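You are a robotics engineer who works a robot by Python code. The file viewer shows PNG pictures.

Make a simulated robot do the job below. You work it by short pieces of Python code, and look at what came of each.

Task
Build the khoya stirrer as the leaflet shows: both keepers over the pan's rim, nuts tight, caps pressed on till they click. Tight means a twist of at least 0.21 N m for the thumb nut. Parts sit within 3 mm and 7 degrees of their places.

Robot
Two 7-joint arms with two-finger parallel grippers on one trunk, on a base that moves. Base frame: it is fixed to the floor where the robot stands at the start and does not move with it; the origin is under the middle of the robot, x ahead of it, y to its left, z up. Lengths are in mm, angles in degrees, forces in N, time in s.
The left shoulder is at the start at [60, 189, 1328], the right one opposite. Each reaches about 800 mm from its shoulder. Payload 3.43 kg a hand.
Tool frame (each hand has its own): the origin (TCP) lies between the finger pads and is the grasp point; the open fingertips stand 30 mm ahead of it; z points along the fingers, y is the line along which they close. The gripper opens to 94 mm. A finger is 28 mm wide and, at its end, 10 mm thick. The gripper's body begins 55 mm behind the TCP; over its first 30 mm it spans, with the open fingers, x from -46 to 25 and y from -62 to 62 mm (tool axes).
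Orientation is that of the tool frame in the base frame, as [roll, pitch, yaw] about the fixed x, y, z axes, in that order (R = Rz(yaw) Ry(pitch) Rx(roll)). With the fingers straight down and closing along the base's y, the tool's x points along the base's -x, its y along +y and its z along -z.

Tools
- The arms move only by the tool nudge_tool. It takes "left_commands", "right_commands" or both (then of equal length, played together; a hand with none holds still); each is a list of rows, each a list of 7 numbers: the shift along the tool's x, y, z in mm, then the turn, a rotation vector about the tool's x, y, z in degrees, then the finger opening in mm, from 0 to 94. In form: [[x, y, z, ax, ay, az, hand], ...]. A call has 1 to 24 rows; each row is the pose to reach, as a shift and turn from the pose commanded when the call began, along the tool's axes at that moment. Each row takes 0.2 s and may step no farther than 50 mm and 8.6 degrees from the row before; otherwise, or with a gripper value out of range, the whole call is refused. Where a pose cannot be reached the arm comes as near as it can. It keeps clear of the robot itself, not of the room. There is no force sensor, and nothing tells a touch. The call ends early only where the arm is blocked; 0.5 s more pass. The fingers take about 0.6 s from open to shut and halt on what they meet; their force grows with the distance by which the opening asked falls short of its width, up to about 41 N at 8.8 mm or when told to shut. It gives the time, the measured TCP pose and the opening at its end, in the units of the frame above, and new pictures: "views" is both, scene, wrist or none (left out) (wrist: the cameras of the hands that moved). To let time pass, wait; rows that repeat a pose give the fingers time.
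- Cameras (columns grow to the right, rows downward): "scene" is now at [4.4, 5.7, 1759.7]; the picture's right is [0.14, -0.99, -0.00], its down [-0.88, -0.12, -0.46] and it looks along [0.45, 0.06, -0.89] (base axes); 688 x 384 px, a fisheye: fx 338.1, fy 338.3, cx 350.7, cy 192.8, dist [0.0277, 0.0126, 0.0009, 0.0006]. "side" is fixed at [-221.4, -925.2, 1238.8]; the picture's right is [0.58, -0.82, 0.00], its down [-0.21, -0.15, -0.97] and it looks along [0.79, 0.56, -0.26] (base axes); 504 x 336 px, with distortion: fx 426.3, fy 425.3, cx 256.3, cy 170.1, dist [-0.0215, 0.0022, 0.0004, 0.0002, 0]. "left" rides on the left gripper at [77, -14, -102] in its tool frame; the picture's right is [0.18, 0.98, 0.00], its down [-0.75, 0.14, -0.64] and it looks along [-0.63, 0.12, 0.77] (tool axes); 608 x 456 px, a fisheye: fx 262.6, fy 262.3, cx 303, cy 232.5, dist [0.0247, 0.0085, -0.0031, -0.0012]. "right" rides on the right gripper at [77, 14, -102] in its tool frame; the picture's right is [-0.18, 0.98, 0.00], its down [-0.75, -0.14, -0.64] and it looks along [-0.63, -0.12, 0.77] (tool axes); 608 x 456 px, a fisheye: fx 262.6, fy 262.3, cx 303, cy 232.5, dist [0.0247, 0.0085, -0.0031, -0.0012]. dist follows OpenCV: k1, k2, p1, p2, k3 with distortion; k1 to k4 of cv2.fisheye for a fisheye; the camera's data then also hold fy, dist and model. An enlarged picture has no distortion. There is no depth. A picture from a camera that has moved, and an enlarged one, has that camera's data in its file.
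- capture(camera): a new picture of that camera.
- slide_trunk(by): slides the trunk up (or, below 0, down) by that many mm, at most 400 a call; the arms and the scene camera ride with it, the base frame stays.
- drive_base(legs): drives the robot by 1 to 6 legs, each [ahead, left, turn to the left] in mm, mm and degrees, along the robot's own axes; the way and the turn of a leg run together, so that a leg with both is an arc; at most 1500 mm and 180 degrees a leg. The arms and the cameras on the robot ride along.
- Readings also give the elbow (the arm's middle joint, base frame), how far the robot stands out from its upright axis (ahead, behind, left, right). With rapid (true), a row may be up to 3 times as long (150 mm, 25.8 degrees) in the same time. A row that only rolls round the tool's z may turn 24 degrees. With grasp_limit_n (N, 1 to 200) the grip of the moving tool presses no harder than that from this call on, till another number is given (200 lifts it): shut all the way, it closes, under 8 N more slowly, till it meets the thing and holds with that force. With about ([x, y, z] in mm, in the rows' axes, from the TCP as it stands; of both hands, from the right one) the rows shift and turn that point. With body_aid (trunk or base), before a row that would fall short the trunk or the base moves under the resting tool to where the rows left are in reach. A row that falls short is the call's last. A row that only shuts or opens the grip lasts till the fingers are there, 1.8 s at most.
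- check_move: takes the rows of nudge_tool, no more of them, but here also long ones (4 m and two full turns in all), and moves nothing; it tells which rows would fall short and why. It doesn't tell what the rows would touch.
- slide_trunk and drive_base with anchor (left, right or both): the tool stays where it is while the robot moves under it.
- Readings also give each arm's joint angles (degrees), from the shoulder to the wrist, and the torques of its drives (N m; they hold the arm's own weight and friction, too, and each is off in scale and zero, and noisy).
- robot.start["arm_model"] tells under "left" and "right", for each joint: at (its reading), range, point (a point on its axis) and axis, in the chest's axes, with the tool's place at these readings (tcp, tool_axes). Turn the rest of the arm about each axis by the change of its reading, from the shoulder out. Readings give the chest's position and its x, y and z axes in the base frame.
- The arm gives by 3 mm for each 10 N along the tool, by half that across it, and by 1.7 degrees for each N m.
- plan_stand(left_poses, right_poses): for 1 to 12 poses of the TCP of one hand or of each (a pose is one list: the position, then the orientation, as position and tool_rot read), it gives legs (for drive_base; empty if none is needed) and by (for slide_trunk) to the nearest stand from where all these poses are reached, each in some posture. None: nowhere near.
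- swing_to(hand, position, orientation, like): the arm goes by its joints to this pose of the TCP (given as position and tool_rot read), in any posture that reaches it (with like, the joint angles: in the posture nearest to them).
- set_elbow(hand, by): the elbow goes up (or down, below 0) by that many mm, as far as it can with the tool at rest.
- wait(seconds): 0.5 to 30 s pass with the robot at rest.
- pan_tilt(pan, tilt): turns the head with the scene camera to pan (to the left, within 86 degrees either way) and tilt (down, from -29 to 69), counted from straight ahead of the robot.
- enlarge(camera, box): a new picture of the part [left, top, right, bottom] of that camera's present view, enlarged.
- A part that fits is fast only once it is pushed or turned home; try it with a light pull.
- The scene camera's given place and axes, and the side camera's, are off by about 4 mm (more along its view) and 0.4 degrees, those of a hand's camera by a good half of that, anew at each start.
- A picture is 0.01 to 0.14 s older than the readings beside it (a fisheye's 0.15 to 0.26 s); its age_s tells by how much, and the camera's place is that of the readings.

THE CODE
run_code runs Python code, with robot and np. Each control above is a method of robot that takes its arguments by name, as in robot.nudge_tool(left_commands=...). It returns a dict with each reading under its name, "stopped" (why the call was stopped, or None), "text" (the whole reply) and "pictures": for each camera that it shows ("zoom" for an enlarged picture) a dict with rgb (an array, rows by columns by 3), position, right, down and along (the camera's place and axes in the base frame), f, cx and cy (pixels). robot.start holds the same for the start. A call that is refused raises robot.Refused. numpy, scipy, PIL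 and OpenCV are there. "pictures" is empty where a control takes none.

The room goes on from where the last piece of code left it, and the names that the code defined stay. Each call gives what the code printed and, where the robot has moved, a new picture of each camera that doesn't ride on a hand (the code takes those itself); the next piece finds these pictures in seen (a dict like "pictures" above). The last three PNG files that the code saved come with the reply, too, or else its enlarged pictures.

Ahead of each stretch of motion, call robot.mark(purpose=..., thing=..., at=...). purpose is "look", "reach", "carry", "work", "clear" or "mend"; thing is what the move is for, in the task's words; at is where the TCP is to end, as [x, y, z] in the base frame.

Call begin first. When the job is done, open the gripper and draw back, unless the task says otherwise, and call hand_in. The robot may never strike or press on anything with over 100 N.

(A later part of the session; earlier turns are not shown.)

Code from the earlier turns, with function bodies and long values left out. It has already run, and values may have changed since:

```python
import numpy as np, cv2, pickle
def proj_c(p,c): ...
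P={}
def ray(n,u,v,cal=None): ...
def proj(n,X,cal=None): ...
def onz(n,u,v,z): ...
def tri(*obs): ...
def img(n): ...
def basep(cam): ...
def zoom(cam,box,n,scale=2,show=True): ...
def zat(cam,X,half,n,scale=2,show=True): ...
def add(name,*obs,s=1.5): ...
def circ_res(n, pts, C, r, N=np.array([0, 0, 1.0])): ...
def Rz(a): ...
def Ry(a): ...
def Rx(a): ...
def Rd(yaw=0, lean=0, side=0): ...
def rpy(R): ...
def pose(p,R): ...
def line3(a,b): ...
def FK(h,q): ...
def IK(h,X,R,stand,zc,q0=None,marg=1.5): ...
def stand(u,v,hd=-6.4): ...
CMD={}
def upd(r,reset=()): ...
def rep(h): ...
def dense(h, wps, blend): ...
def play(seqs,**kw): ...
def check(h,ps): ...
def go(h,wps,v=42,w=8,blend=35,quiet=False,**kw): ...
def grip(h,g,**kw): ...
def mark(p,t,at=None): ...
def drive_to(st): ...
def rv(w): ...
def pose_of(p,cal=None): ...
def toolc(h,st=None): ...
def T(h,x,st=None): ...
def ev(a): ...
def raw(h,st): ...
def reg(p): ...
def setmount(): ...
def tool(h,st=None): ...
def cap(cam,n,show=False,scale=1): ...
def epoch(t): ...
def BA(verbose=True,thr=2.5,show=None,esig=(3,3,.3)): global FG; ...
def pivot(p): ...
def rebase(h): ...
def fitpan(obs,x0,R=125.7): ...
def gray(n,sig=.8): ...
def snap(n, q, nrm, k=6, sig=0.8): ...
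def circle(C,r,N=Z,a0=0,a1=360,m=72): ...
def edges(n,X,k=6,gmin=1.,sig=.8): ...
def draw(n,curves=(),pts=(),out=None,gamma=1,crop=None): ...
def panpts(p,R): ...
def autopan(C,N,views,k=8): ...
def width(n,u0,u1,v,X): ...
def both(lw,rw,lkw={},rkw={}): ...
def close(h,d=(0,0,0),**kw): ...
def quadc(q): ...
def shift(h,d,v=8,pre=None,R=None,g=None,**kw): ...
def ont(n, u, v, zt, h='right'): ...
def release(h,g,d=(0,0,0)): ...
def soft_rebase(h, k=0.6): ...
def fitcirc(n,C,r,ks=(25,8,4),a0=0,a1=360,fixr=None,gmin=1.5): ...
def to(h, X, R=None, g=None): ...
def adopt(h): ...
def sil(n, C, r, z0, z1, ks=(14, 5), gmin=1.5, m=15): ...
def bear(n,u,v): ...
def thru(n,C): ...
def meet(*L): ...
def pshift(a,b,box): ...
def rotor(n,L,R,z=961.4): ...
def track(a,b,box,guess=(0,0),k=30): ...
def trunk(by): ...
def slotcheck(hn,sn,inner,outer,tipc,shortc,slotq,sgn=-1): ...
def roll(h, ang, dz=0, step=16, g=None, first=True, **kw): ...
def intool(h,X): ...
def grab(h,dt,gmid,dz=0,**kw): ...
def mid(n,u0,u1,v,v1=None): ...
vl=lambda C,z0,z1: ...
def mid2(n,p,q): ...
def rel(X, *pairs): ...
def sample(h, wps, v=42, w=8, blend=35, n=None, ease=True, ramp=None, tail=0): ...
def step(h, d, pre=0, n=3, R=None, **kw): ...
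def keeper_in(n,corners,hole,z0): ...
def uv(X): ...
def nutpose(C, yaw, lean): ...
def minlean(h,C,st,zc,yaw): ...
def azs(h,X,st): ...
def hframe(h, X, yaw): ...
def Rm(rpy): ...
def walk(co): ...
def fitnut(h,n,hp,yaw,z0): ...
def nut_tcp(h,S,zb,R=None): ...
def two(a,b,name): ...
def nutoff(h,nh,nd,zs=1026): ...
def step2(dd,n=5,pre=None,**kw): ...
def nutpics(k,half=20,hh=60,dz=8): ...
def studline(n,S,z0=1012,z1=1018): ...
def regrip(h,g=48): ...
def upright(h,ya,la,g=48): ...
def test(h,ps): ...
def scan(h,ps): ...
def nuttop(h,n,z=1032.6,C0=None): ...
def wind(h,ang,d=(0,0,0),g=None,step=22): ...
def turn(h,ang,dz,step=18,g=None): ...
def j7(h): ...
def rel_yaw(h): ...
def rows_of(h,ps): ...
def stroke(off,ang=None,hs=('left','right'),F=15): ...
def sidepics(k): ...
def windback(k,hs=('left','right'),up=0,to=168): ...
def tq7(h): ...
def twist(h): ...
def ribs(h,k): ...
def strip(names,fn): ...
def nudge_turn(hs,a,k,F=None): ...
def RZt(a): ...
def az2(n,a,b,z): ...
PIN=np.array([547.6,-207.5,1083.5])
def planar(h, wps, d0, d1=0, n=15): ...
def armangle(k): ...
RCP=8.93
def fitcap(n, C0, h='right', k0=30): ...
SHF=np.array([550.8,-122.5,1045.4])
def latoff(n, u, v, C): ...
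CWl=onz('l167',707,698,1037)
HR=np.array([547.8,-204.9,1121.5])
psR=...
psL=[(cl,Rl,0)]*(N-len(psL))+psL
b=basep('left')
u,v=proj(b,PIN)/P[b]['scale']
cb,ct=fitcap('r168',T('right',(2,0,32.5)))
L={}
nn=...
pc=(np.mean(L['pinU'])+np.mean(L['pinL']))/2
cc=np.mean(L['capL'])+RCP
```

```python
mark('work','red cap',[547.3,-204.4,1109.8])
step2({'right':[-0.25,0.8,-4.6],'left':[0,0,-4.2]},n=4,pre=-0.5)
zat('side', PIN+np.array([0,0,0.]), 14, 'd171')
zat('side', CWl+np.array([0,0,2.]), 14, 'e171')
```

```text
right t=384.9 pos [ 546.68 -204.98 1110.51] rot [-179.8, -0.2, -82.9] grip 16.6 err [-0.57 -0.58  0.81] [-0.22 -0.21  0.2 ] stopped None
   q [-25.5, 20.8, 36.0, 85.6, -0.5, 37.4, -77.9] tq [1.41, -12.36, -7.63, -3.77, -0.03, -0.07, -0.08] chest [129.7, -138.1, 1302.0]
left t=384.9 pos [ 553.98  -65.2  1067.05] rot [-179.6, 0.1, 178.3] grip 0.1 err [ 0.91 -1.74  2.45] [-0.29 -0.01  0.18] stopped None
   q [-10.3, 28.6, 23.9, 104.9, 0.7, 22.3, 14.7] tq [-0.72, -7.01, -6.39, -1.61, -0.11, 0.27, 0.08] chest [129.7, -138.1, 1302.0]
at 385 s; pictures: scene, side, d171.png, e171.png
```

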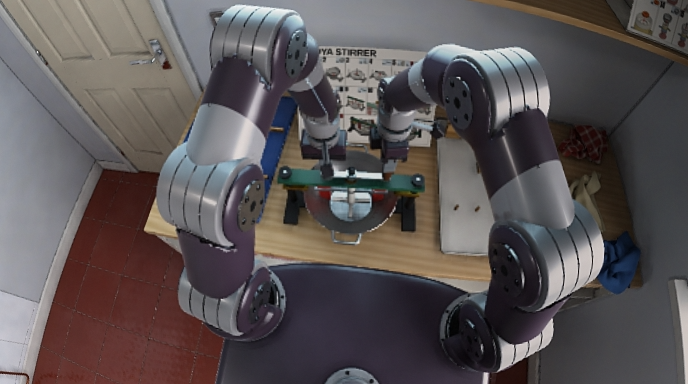

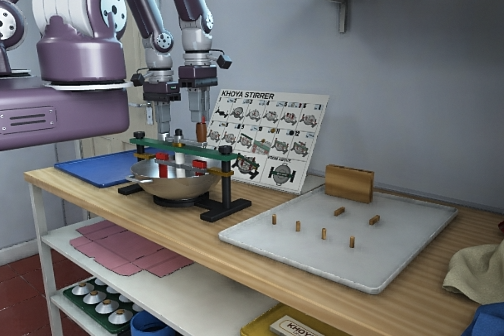

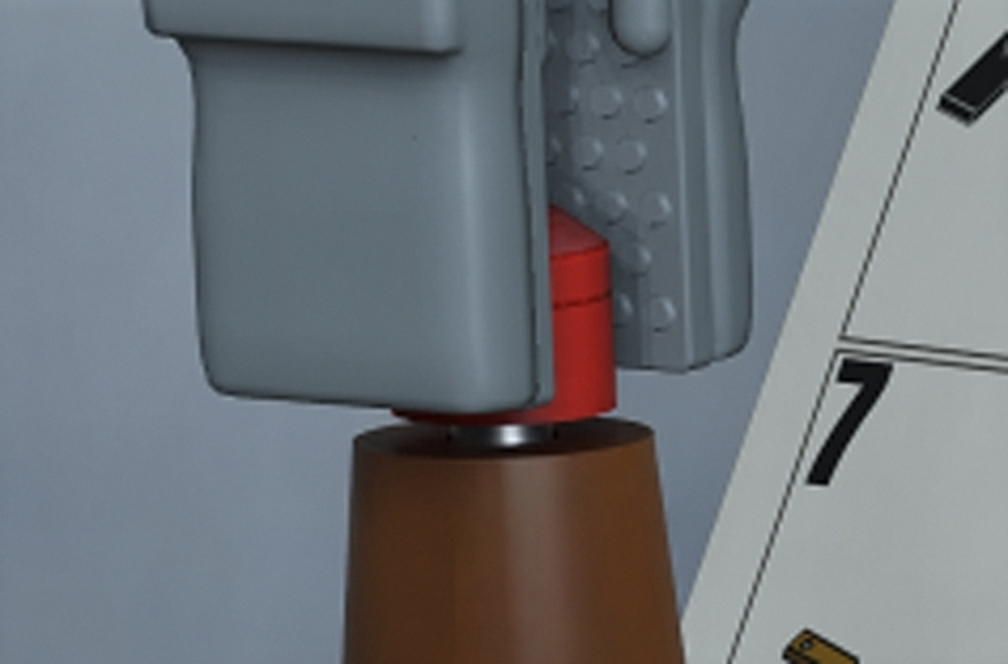

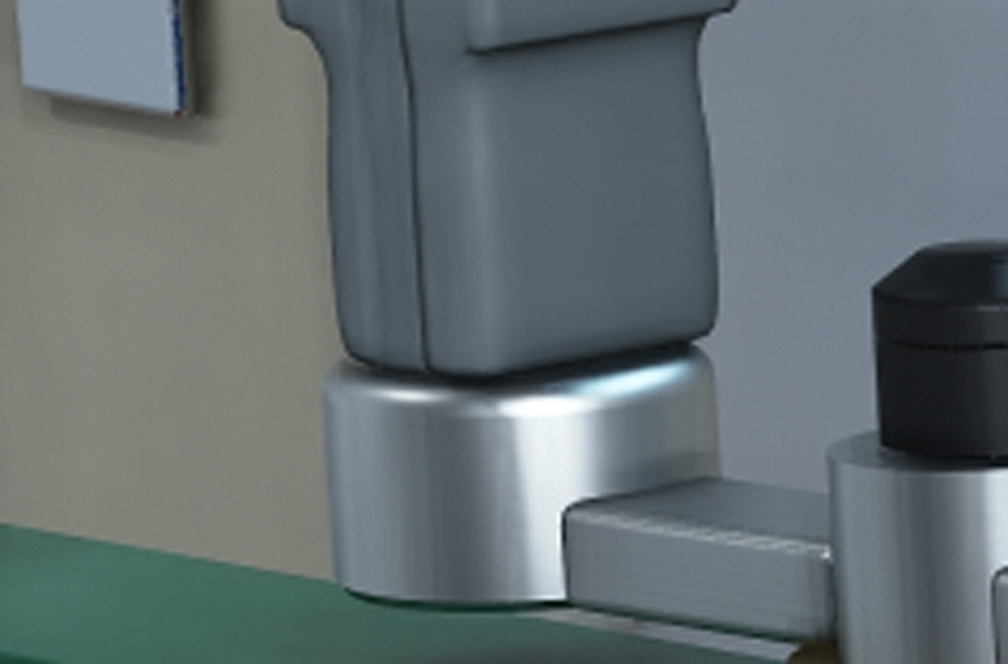

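```python
mark('work','red cap',[547.3,-204.4,1105])
step2({'right':[0,0,-4.7],'left':[0,0,-4.2]},n=4)
zat('side', PIN+np.array([0,0,0.]), 14, 'd172')
zat('side', CWl+np.array([0,0,2.]), 14, 'e172')
```

```text
right t=385.8 pos [ 544.67 -203.33 1106.91] rot [-179.5, -0.3, -83.0] grip 16.6 err [-2.58  1.07  1.91] [-0.3  -0.4   0.24] stopped None
   q [-25.4, 21.2, 36.1, 85.3, -0.6, 37.1, -77.8] tq [0.96, -9.47, -5.49, -2.37, 0.26, -0.15, -0.08] chest [127.0, -138.9, 1300.9]
left t=385.8 pos [ 554.14  -65.51 1067.33] rot [-179.7, 0.1, 178.3] grip 0.1 err [ 1.07 -2.05  6.93] [-0.13  0.02  0.11] stopped None
   q [-10.3, 29.0, 23.8, 104.5, 0.4, 22.7, 14.9] tq [-0.81, -4.49, -4.17, -1.47, 0.02, -0.23, 0.11] chest [127.0, -138.9, 1300.9]
at 386 s; pictures: scene, side, d172.png, e172.png
```

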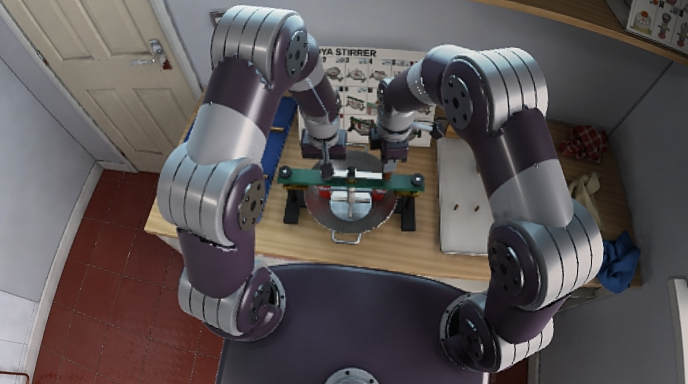

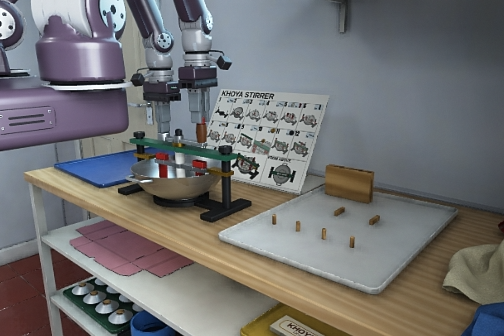

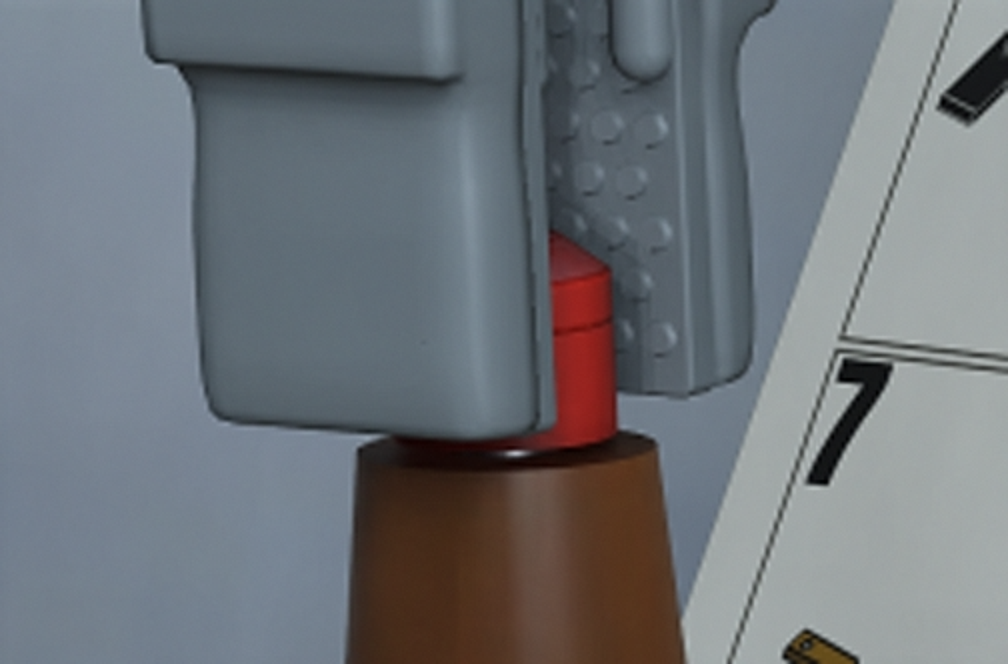

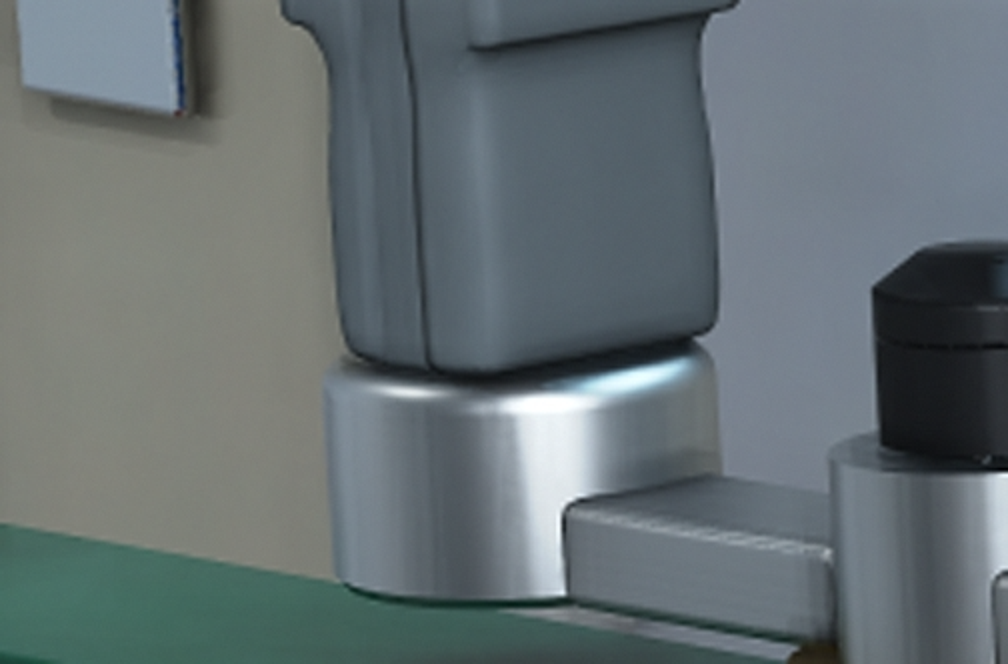

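```python
step2({'right':[0,0,-2.6],'left':[0,0,-3.4]},n=3)
zat('side', PIN+np.array([0,0,0.]), 14, 'd173')
zat('side', CWl+np.array([0,0,2.]), 14, 'e173')
```

```text
right t=386.6 pos [ 546.83 -203.51 1107.4 ] rot [-179.4, -0.3, -83.0] grip 16.6 err [-0.42  0.89  5.  ] [-0.17 -0.55  0.09] stopped None
   q [-25.4, 21.3, 36.1, 85.3, -0.6, 37.0, -77.8] tq [0.6, -8.1, -3.93, -1.47, 0.1, -0.11, -0.1] chest [126.4, -140.0, 1302.6]
left t=386.6 pos [ 554.06  -65.47 1067.39] rot [-179.8, 0.3, 178.3] grip 0.1 err [ 0.99 -2.01 10.39] [-0.16 -0.1   0.04] stopped None
   q [-10.3, 29.0, 23.8, 104.4, 0.4, 22.6, 14.8] tq [0.62, -2.15, -0.74, 0.39, -0.02, 0.18, 0.12] chest [126.4, -140.0, 1302.6]
at 387 s; pictures: scene, side, d173.png, e173.png
```

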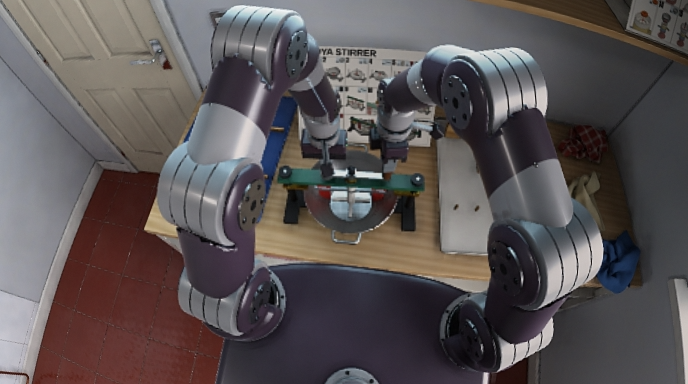

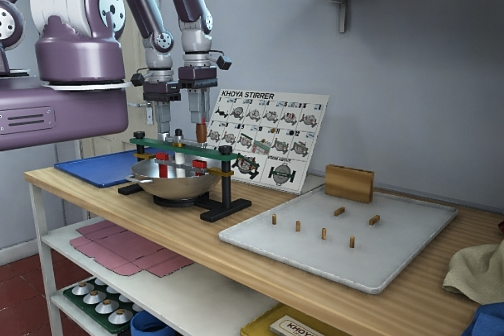

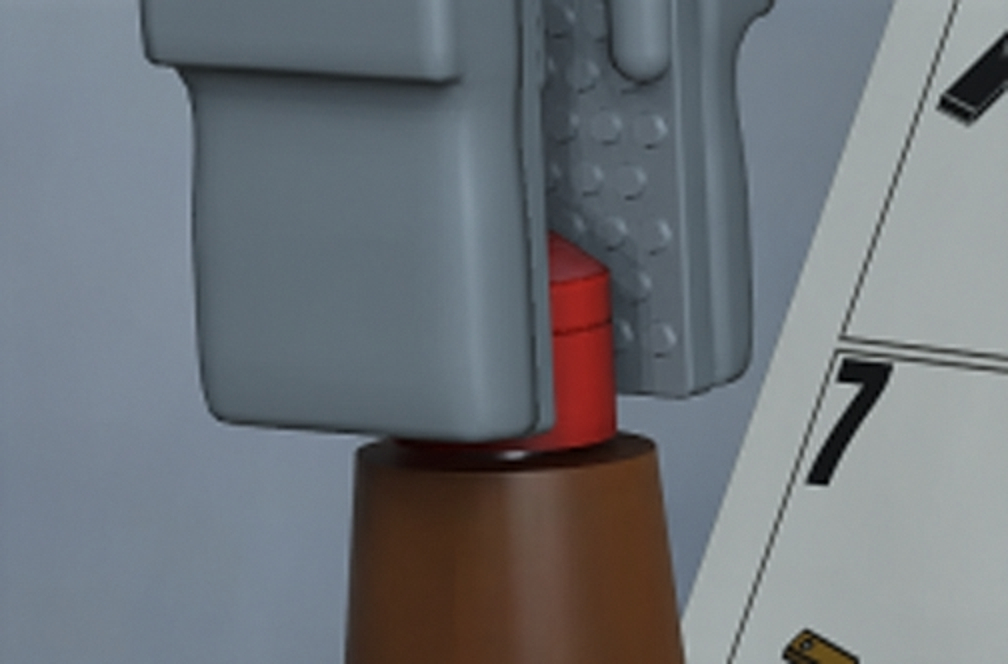

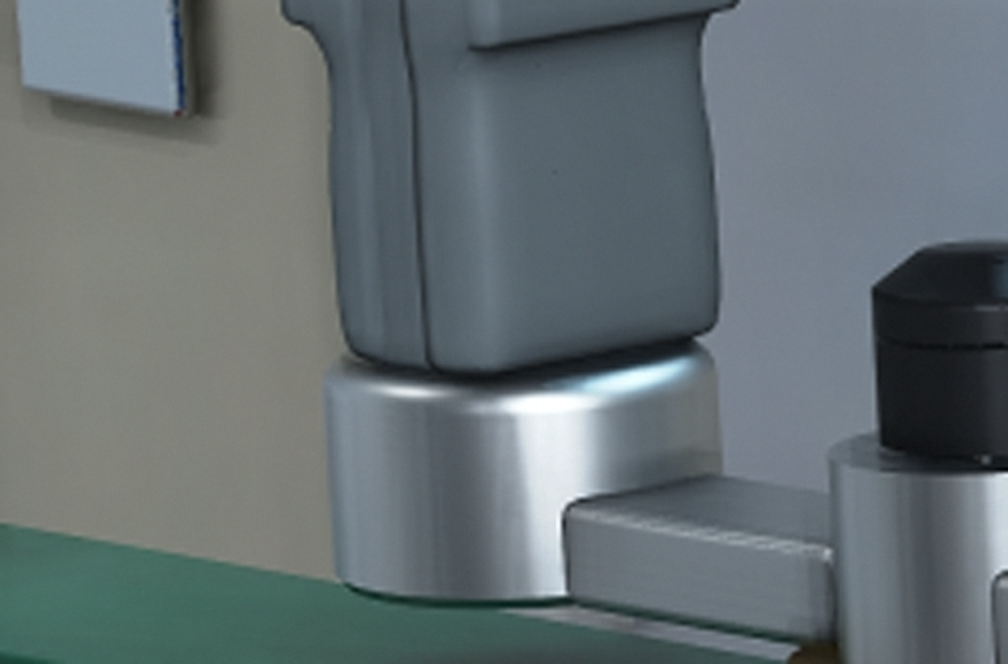

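```python
mark('work','red cap',[547.3,-204.4,1110.1])
step2({'right':[0,0,7.7],'left':[0,0,13.3]},n=5)
zat('side', PIN+np.array([0,0,0.]), 14, 'd174')
zat('side', (CWl+SHF)/2+np.array([0,0,-4.]), 22, 'e174')
```

```text
right t=387.8 pos [ 545.89 -203.79 1109.66] rot [-179.8, -0.5, -82.9] grip 16.6 err [-1.36  0.61 -0.44] [-0.33 -0.24  0.15] stopped None
   q [-25.5, 20.6, 36.0, 85.9, -0.7, 37.3, -77.6] tq [1.4, -13.46, -8.81, -4.44, 0.05, -0.08, -0.08] chest [130.3, -138.0, 1301.6]
left t=387.8 pos [ 553.73  -63.82 1072.73] rot [-179.7, -0.1, 178.3] grip 0.1 err [ 0.66 -0.35  2.43] [-0.22  0.02  0.23] stopped None
   q [-10.4, 27.8, 23.7, 105.3, 0.5, 23.2, 14.9] tq [-0.12, -8.8, -9.41, -3.35, -0.07, 0.12, 0.07] chest [130.3, -138.0, 1301.6]
at 388 s; pictures: scene, side, d174.png, e174.png
```

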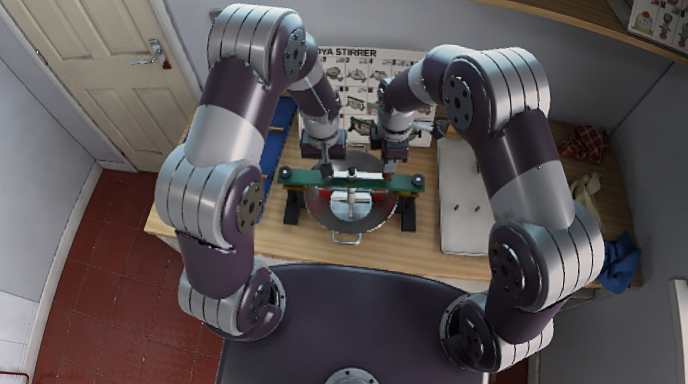

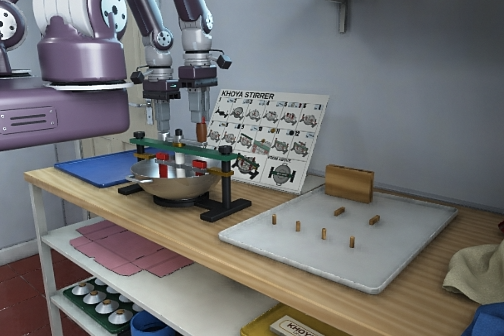

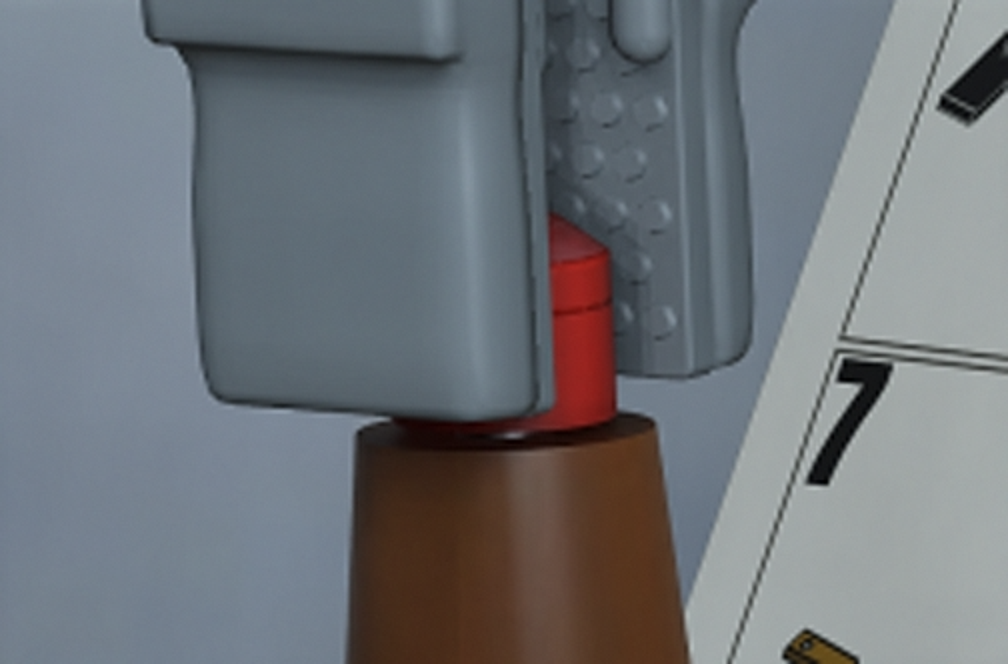

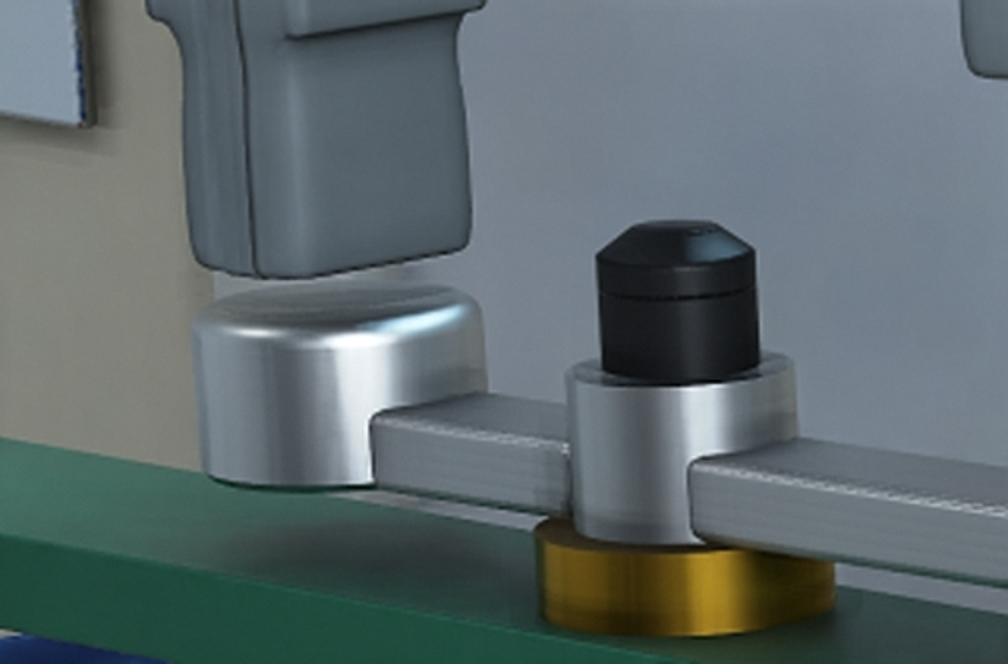

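```python
step('right',[0,0,1.1],n=3)
zat('side', PIN+np.array([0,0,0.]), 14, 'd175')
zat('side', (CWl+SHF)/2+np.array([0,0,-4.]), 22, 'e175')
```

```text
right t=388.5 pos [ 546.24 -204.79 1108.77] rot [-179.9, -0.5, -82.8] grip 16.6 err [-1.01 -0.39 -2.43] [-0.39 -0.08  0.2 ] stopped None
   q [-25.5, 20.6, 36.0, 85.8, -0.6, 37.5, -77.8] tq [1.69, -15.15, -9.72, -4.78, -0.32, -0.01, 0.0] chest [130.7, -137.5, 1301.7]
at 389 s; pictures: scene, side, d175.png, e175.png
```

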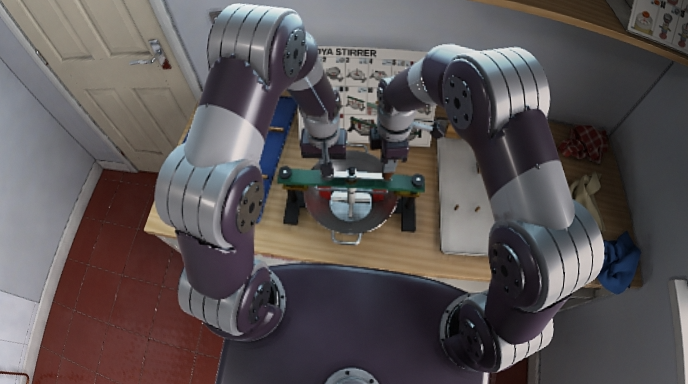

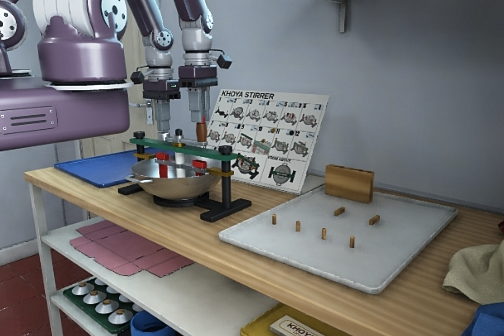

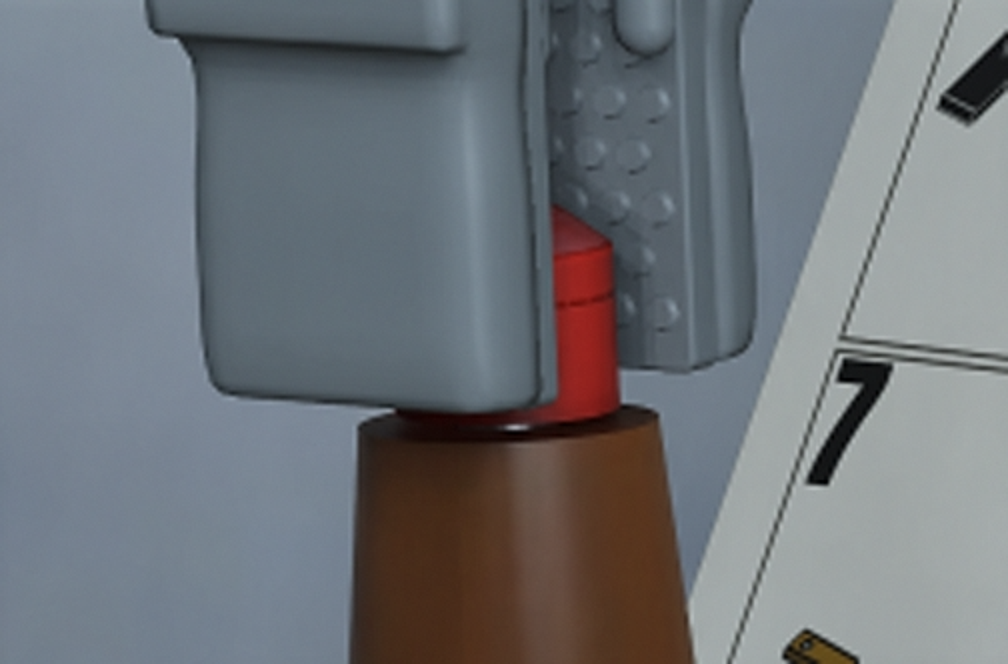

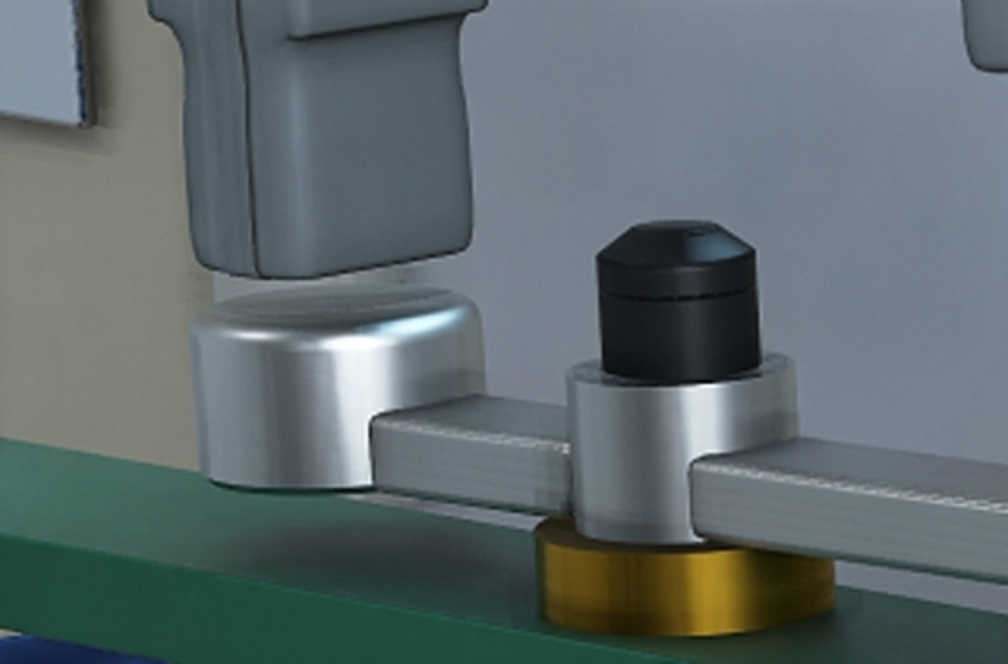

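```python
cr,Rr=CMD['right']; cl,Rl=CMD['left']
ER=np.array([500,-370,1200.]); EL=np.array([505,110,1175.])
mark('clear','red cap',list(ER))
play({'right':[(cr+[0.2,0,-2.0],Rr,0),(cr+[0.3,0,-2.8],Rr,0),(cr+[0.3,0,-2.8],Rr,34)]}); rep('right')
cr,Rr=CMD['right']
psR=sample('right',[(cr+[0,0,62],Rr,34),(ER,Rd(90),60)],v=36,blend=25,tail=1)
psL=sample('left',[(cl+[0,0,62],Rl,0),(EL,Rd(5),60)],v=36,blend=25,tail=1)
N=max(len(psR),len(psL)); psR+=[psR[-1]]*(N-len(psR)); psL+=[psL[-1]]*(N-len(psL))
print(np.c_[np.array([p[0] for p in psR]),np.array([p[0] for p in psL])].round(0))
r=robot.check_move(right_commands=rows_of('right',psR),left_commands=rows_of('left',psL)); print(r['text'])
zat('side', PIN+np.array([0,0,0.]), 14, 'd176')
```

```text
right t=389.4 pos [ 546.2  -203.69 1107.82] rot [-179.8, 0.0, -83.0] grip 33.8 err [-1.35  0.71 -0.58] [ 0.01 -0.14  0.09] stopped None
   q [-25.3, 20.9, 36.0, 85.6, 0.0, 37.3, -78.4] tq [1.05, -13.72, -8.24, -3.93, 0.04, -0.21, -0.08] chest [130.4, -138.0, 1301.7]
[[ 548. -204. 1116.  553.  -63. 1079.]
 [ 548. -204. 1137.  553.  -63. 1100.]
 [ 545. -212. 1167.  550.  -54. 1131.]
 [ 537. -240. 1177.  542.  -24. 1142.]
 [ 529. -271. 1182.  533.    7. 1150.]
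 [ 520. -301. 1188.  525.   38. 1157.]
 [ 511. -331. 1193.  516.   70. 1165.]
 [ 505. -352. 1197.  510.   91. 1170.]
 [ 502. -364. 1199.  507.  104. 1174.]
 [ 500. -369. 1200.  505.  109. 1175.]
 [ 500. -370. 1200.  505.  110. 1175.]
 [ 500. -370. 1200.  505.  110. 1175.]]
every row is in reach
at 389 s; pictures: scene, side, d176.png
```

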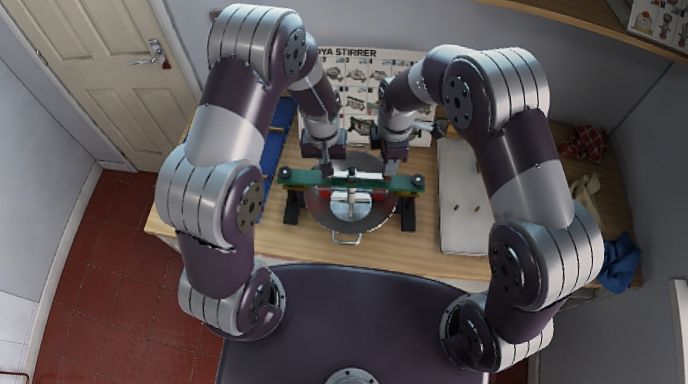

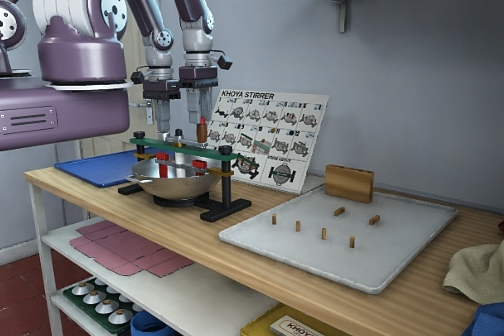

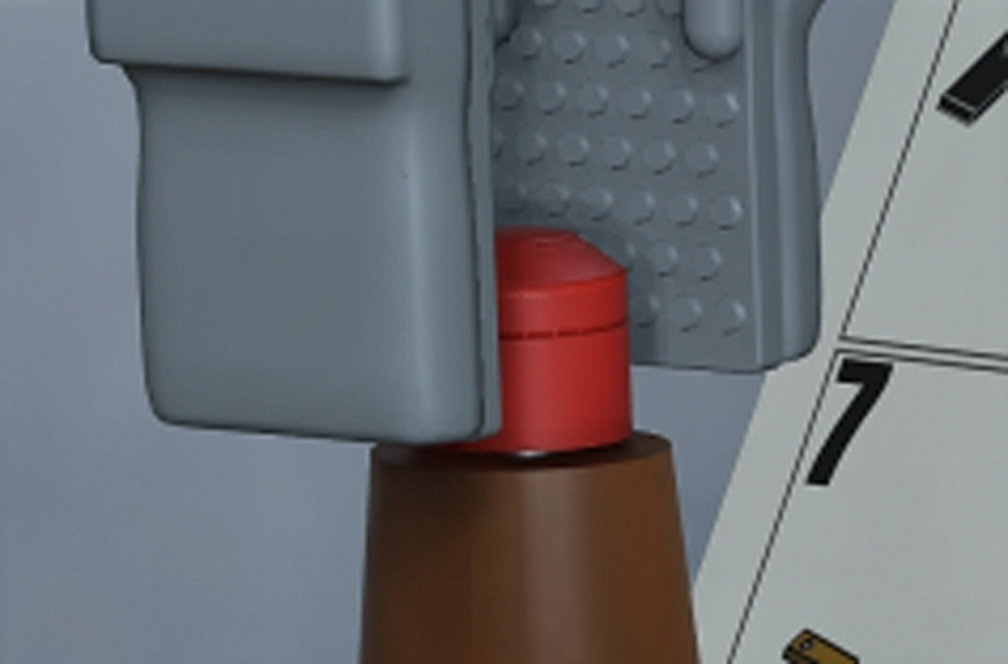

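```python
play({'right':psR,'left':psL}); rep('right'); rep('left')
zat('side', np.array([550,-122,975.]), 75, 'd177')
zat('scene', np.array([550,-122,960.]), 85, 's177')
zat('scene', np.array([550,-122,960.]), 42, 't177')
```

```text
right t=392.3 pos [ 498.76 -368.33 1198.24] rot [180.0, 0.1, -89.9] grip 59.9 err [-1.24  1.67 -1.76] [-0.01  0.12  0.14] stopped None
   q [-0.4, -0.3, 34.5, 100.1, 0.0, 45.8, -96.3] tq [1.22, -9.67, -7.61, -4.62, -0.04, -0.18, -0.02] chest [129.8, -138.4, 1297.9]
left t=392.3 pos [ 506.14  108.77 1176.89] rot [179.9, 0.0, -175.0] grip 59.9 err [ 1.14 -1.23  1.89] [-0.06  0.06 -0.27] stopped None
   q [19.5, 6.7, 19.1, 119.0, -0.1, 35.2, -7.9] tq [-0.08, -6.17, -8.21, -3.94, -0.1, 0.03, 0.13] chest [129.8, -138.4, 1297.9]
at 392 s; pictures: scene, side, d177.png, s177.png, t177.png
```

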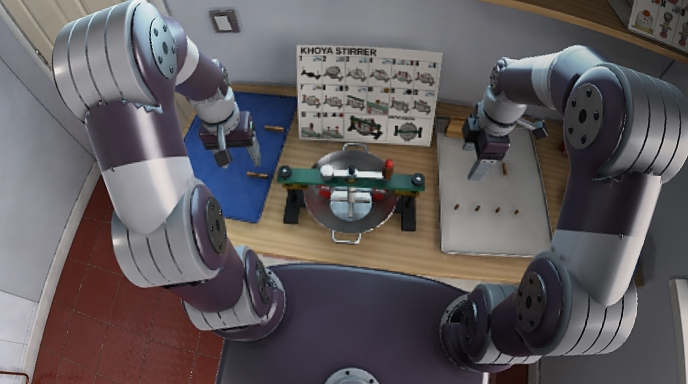

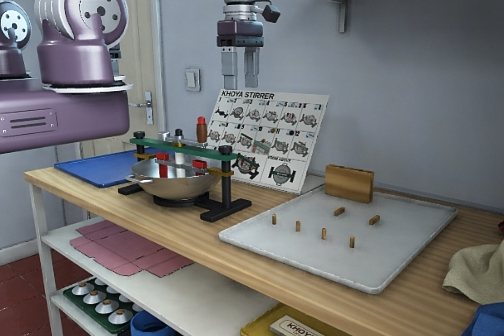

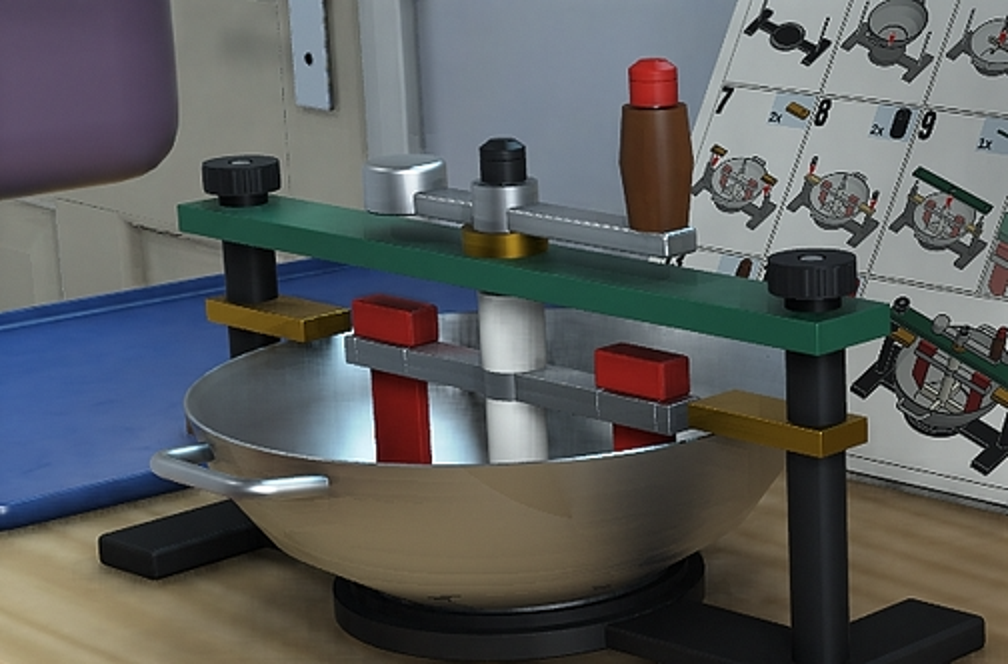

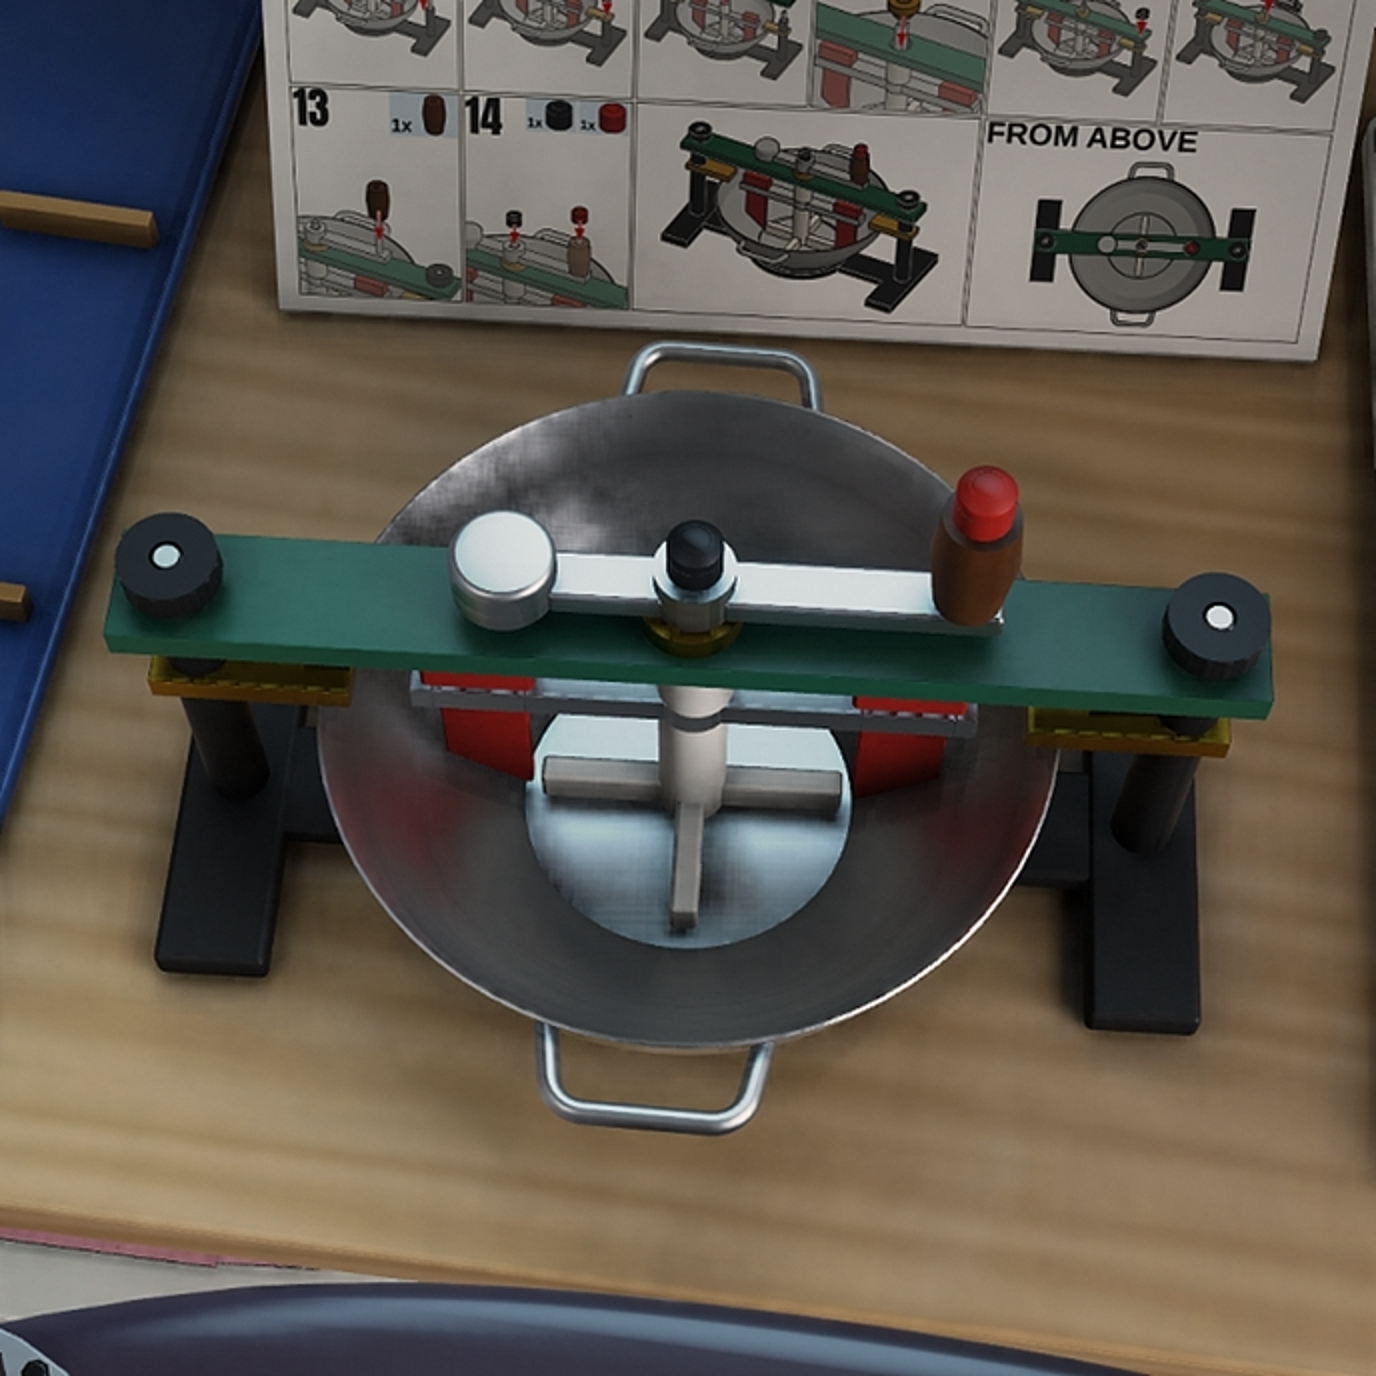

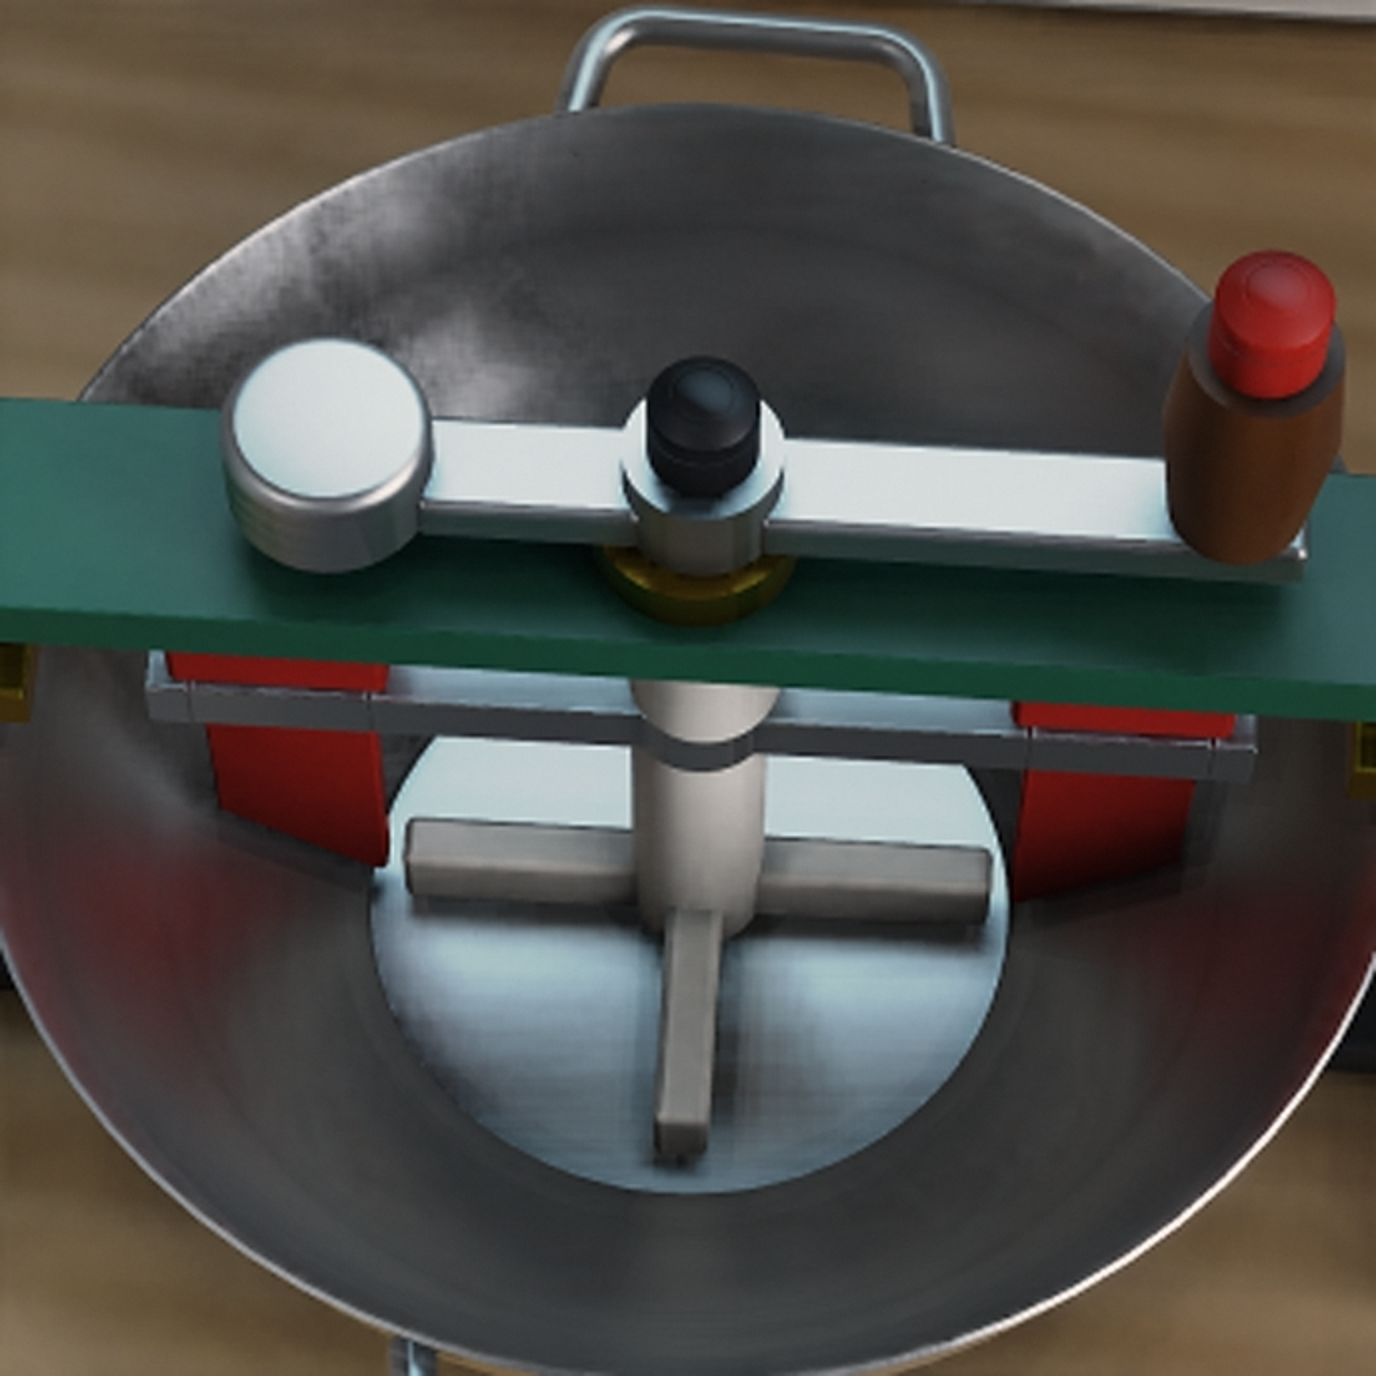

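```python
sl=tri(('s177',166,555),('d177',239,162)); sr=tri(('s177',1219,616),('d177',812,258)); print('studs',sl,sr)
mid_=(sl[0]+sr[0])/2; print('mid',mid_, 'az',np.degrees(np.arctan2(*(sl[0]-sr[0])[[1,0]])))
print('black cap',tri(('s177',695,541),('d177',502,142)))
print('red cap',tri(('s177',989,486),('d177',652,63)))
print('bridge',az2('s177',(106,634),(1272,699),1008.3))
print('crank',az2('t177',(432,499),(1165,536),1028.5))
print('arm',az2('t177',(148,686),(1256,744),965))
print('foot',az2('t177',(412,817),(990,849),893))
print('keeperL',az2('s177',(150,681),(350,690),955),'keeperR',az2('s177',(1028,729),(1229,742),955))
print('handle near',az2('s177',(580,1114),(715,1125),945),'far',az2('s177',(662,347),(790,354),945))
for z in (880,884):
    a=onz('t177',369,905,z); b=onz('t177',1010,930,z); c=onz('t177',680,1193,z); print('floor',z,(a+b)/2,np.linalg.norm(a-b)/2,c)
    a=onz('t177',410,819,z+14); b=onz('t177',991,850,z+14); print('foot',(a+b)/2)
zat('side', np.array([549,-165,1065.]), 32, 'd178')
zat('side', np.array([544,-290,990.]), 36, 'e178')
zat('side', np.array([558,45,990.]), 30, 'f178')
```

```text
studs (array([ 556.96,   43.  , 1026.66]), array([0.35, 0.35])) (array([ 543.22, -286.29, 1026.09]), array([0.02, 0.02]))
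mid [ 550.09 -121.64 1026.37] az 87.6106275734906
black cap (array([ 550.96, -123.33, 1051.72]), array([0.1, 0.1]))
red cap (array([ 547.69, -208.26, 1089.97]), array([0.27, 0.27]))
bridge 87.69
crank 87.99
arm 87.94
foot 87.78
keeperL 88.41 keeperR 87.14
handle near 86.45 far 87.53
floor 880 [ 544.25 -121.71  880.  ] 59.1584955193441 [ 489.3  -121.28  880.  ]
foot [ 554.37 -123.46  894.  ]
floor 884 [ 542.31 -121.74  884.  ] 58.88080613030227 [ 487.62 -121.32  884.  ]
foot [ 552.35 -123.48  898.  ]
at 392 s; pictures: d178.png, e178.png, f178.png
```

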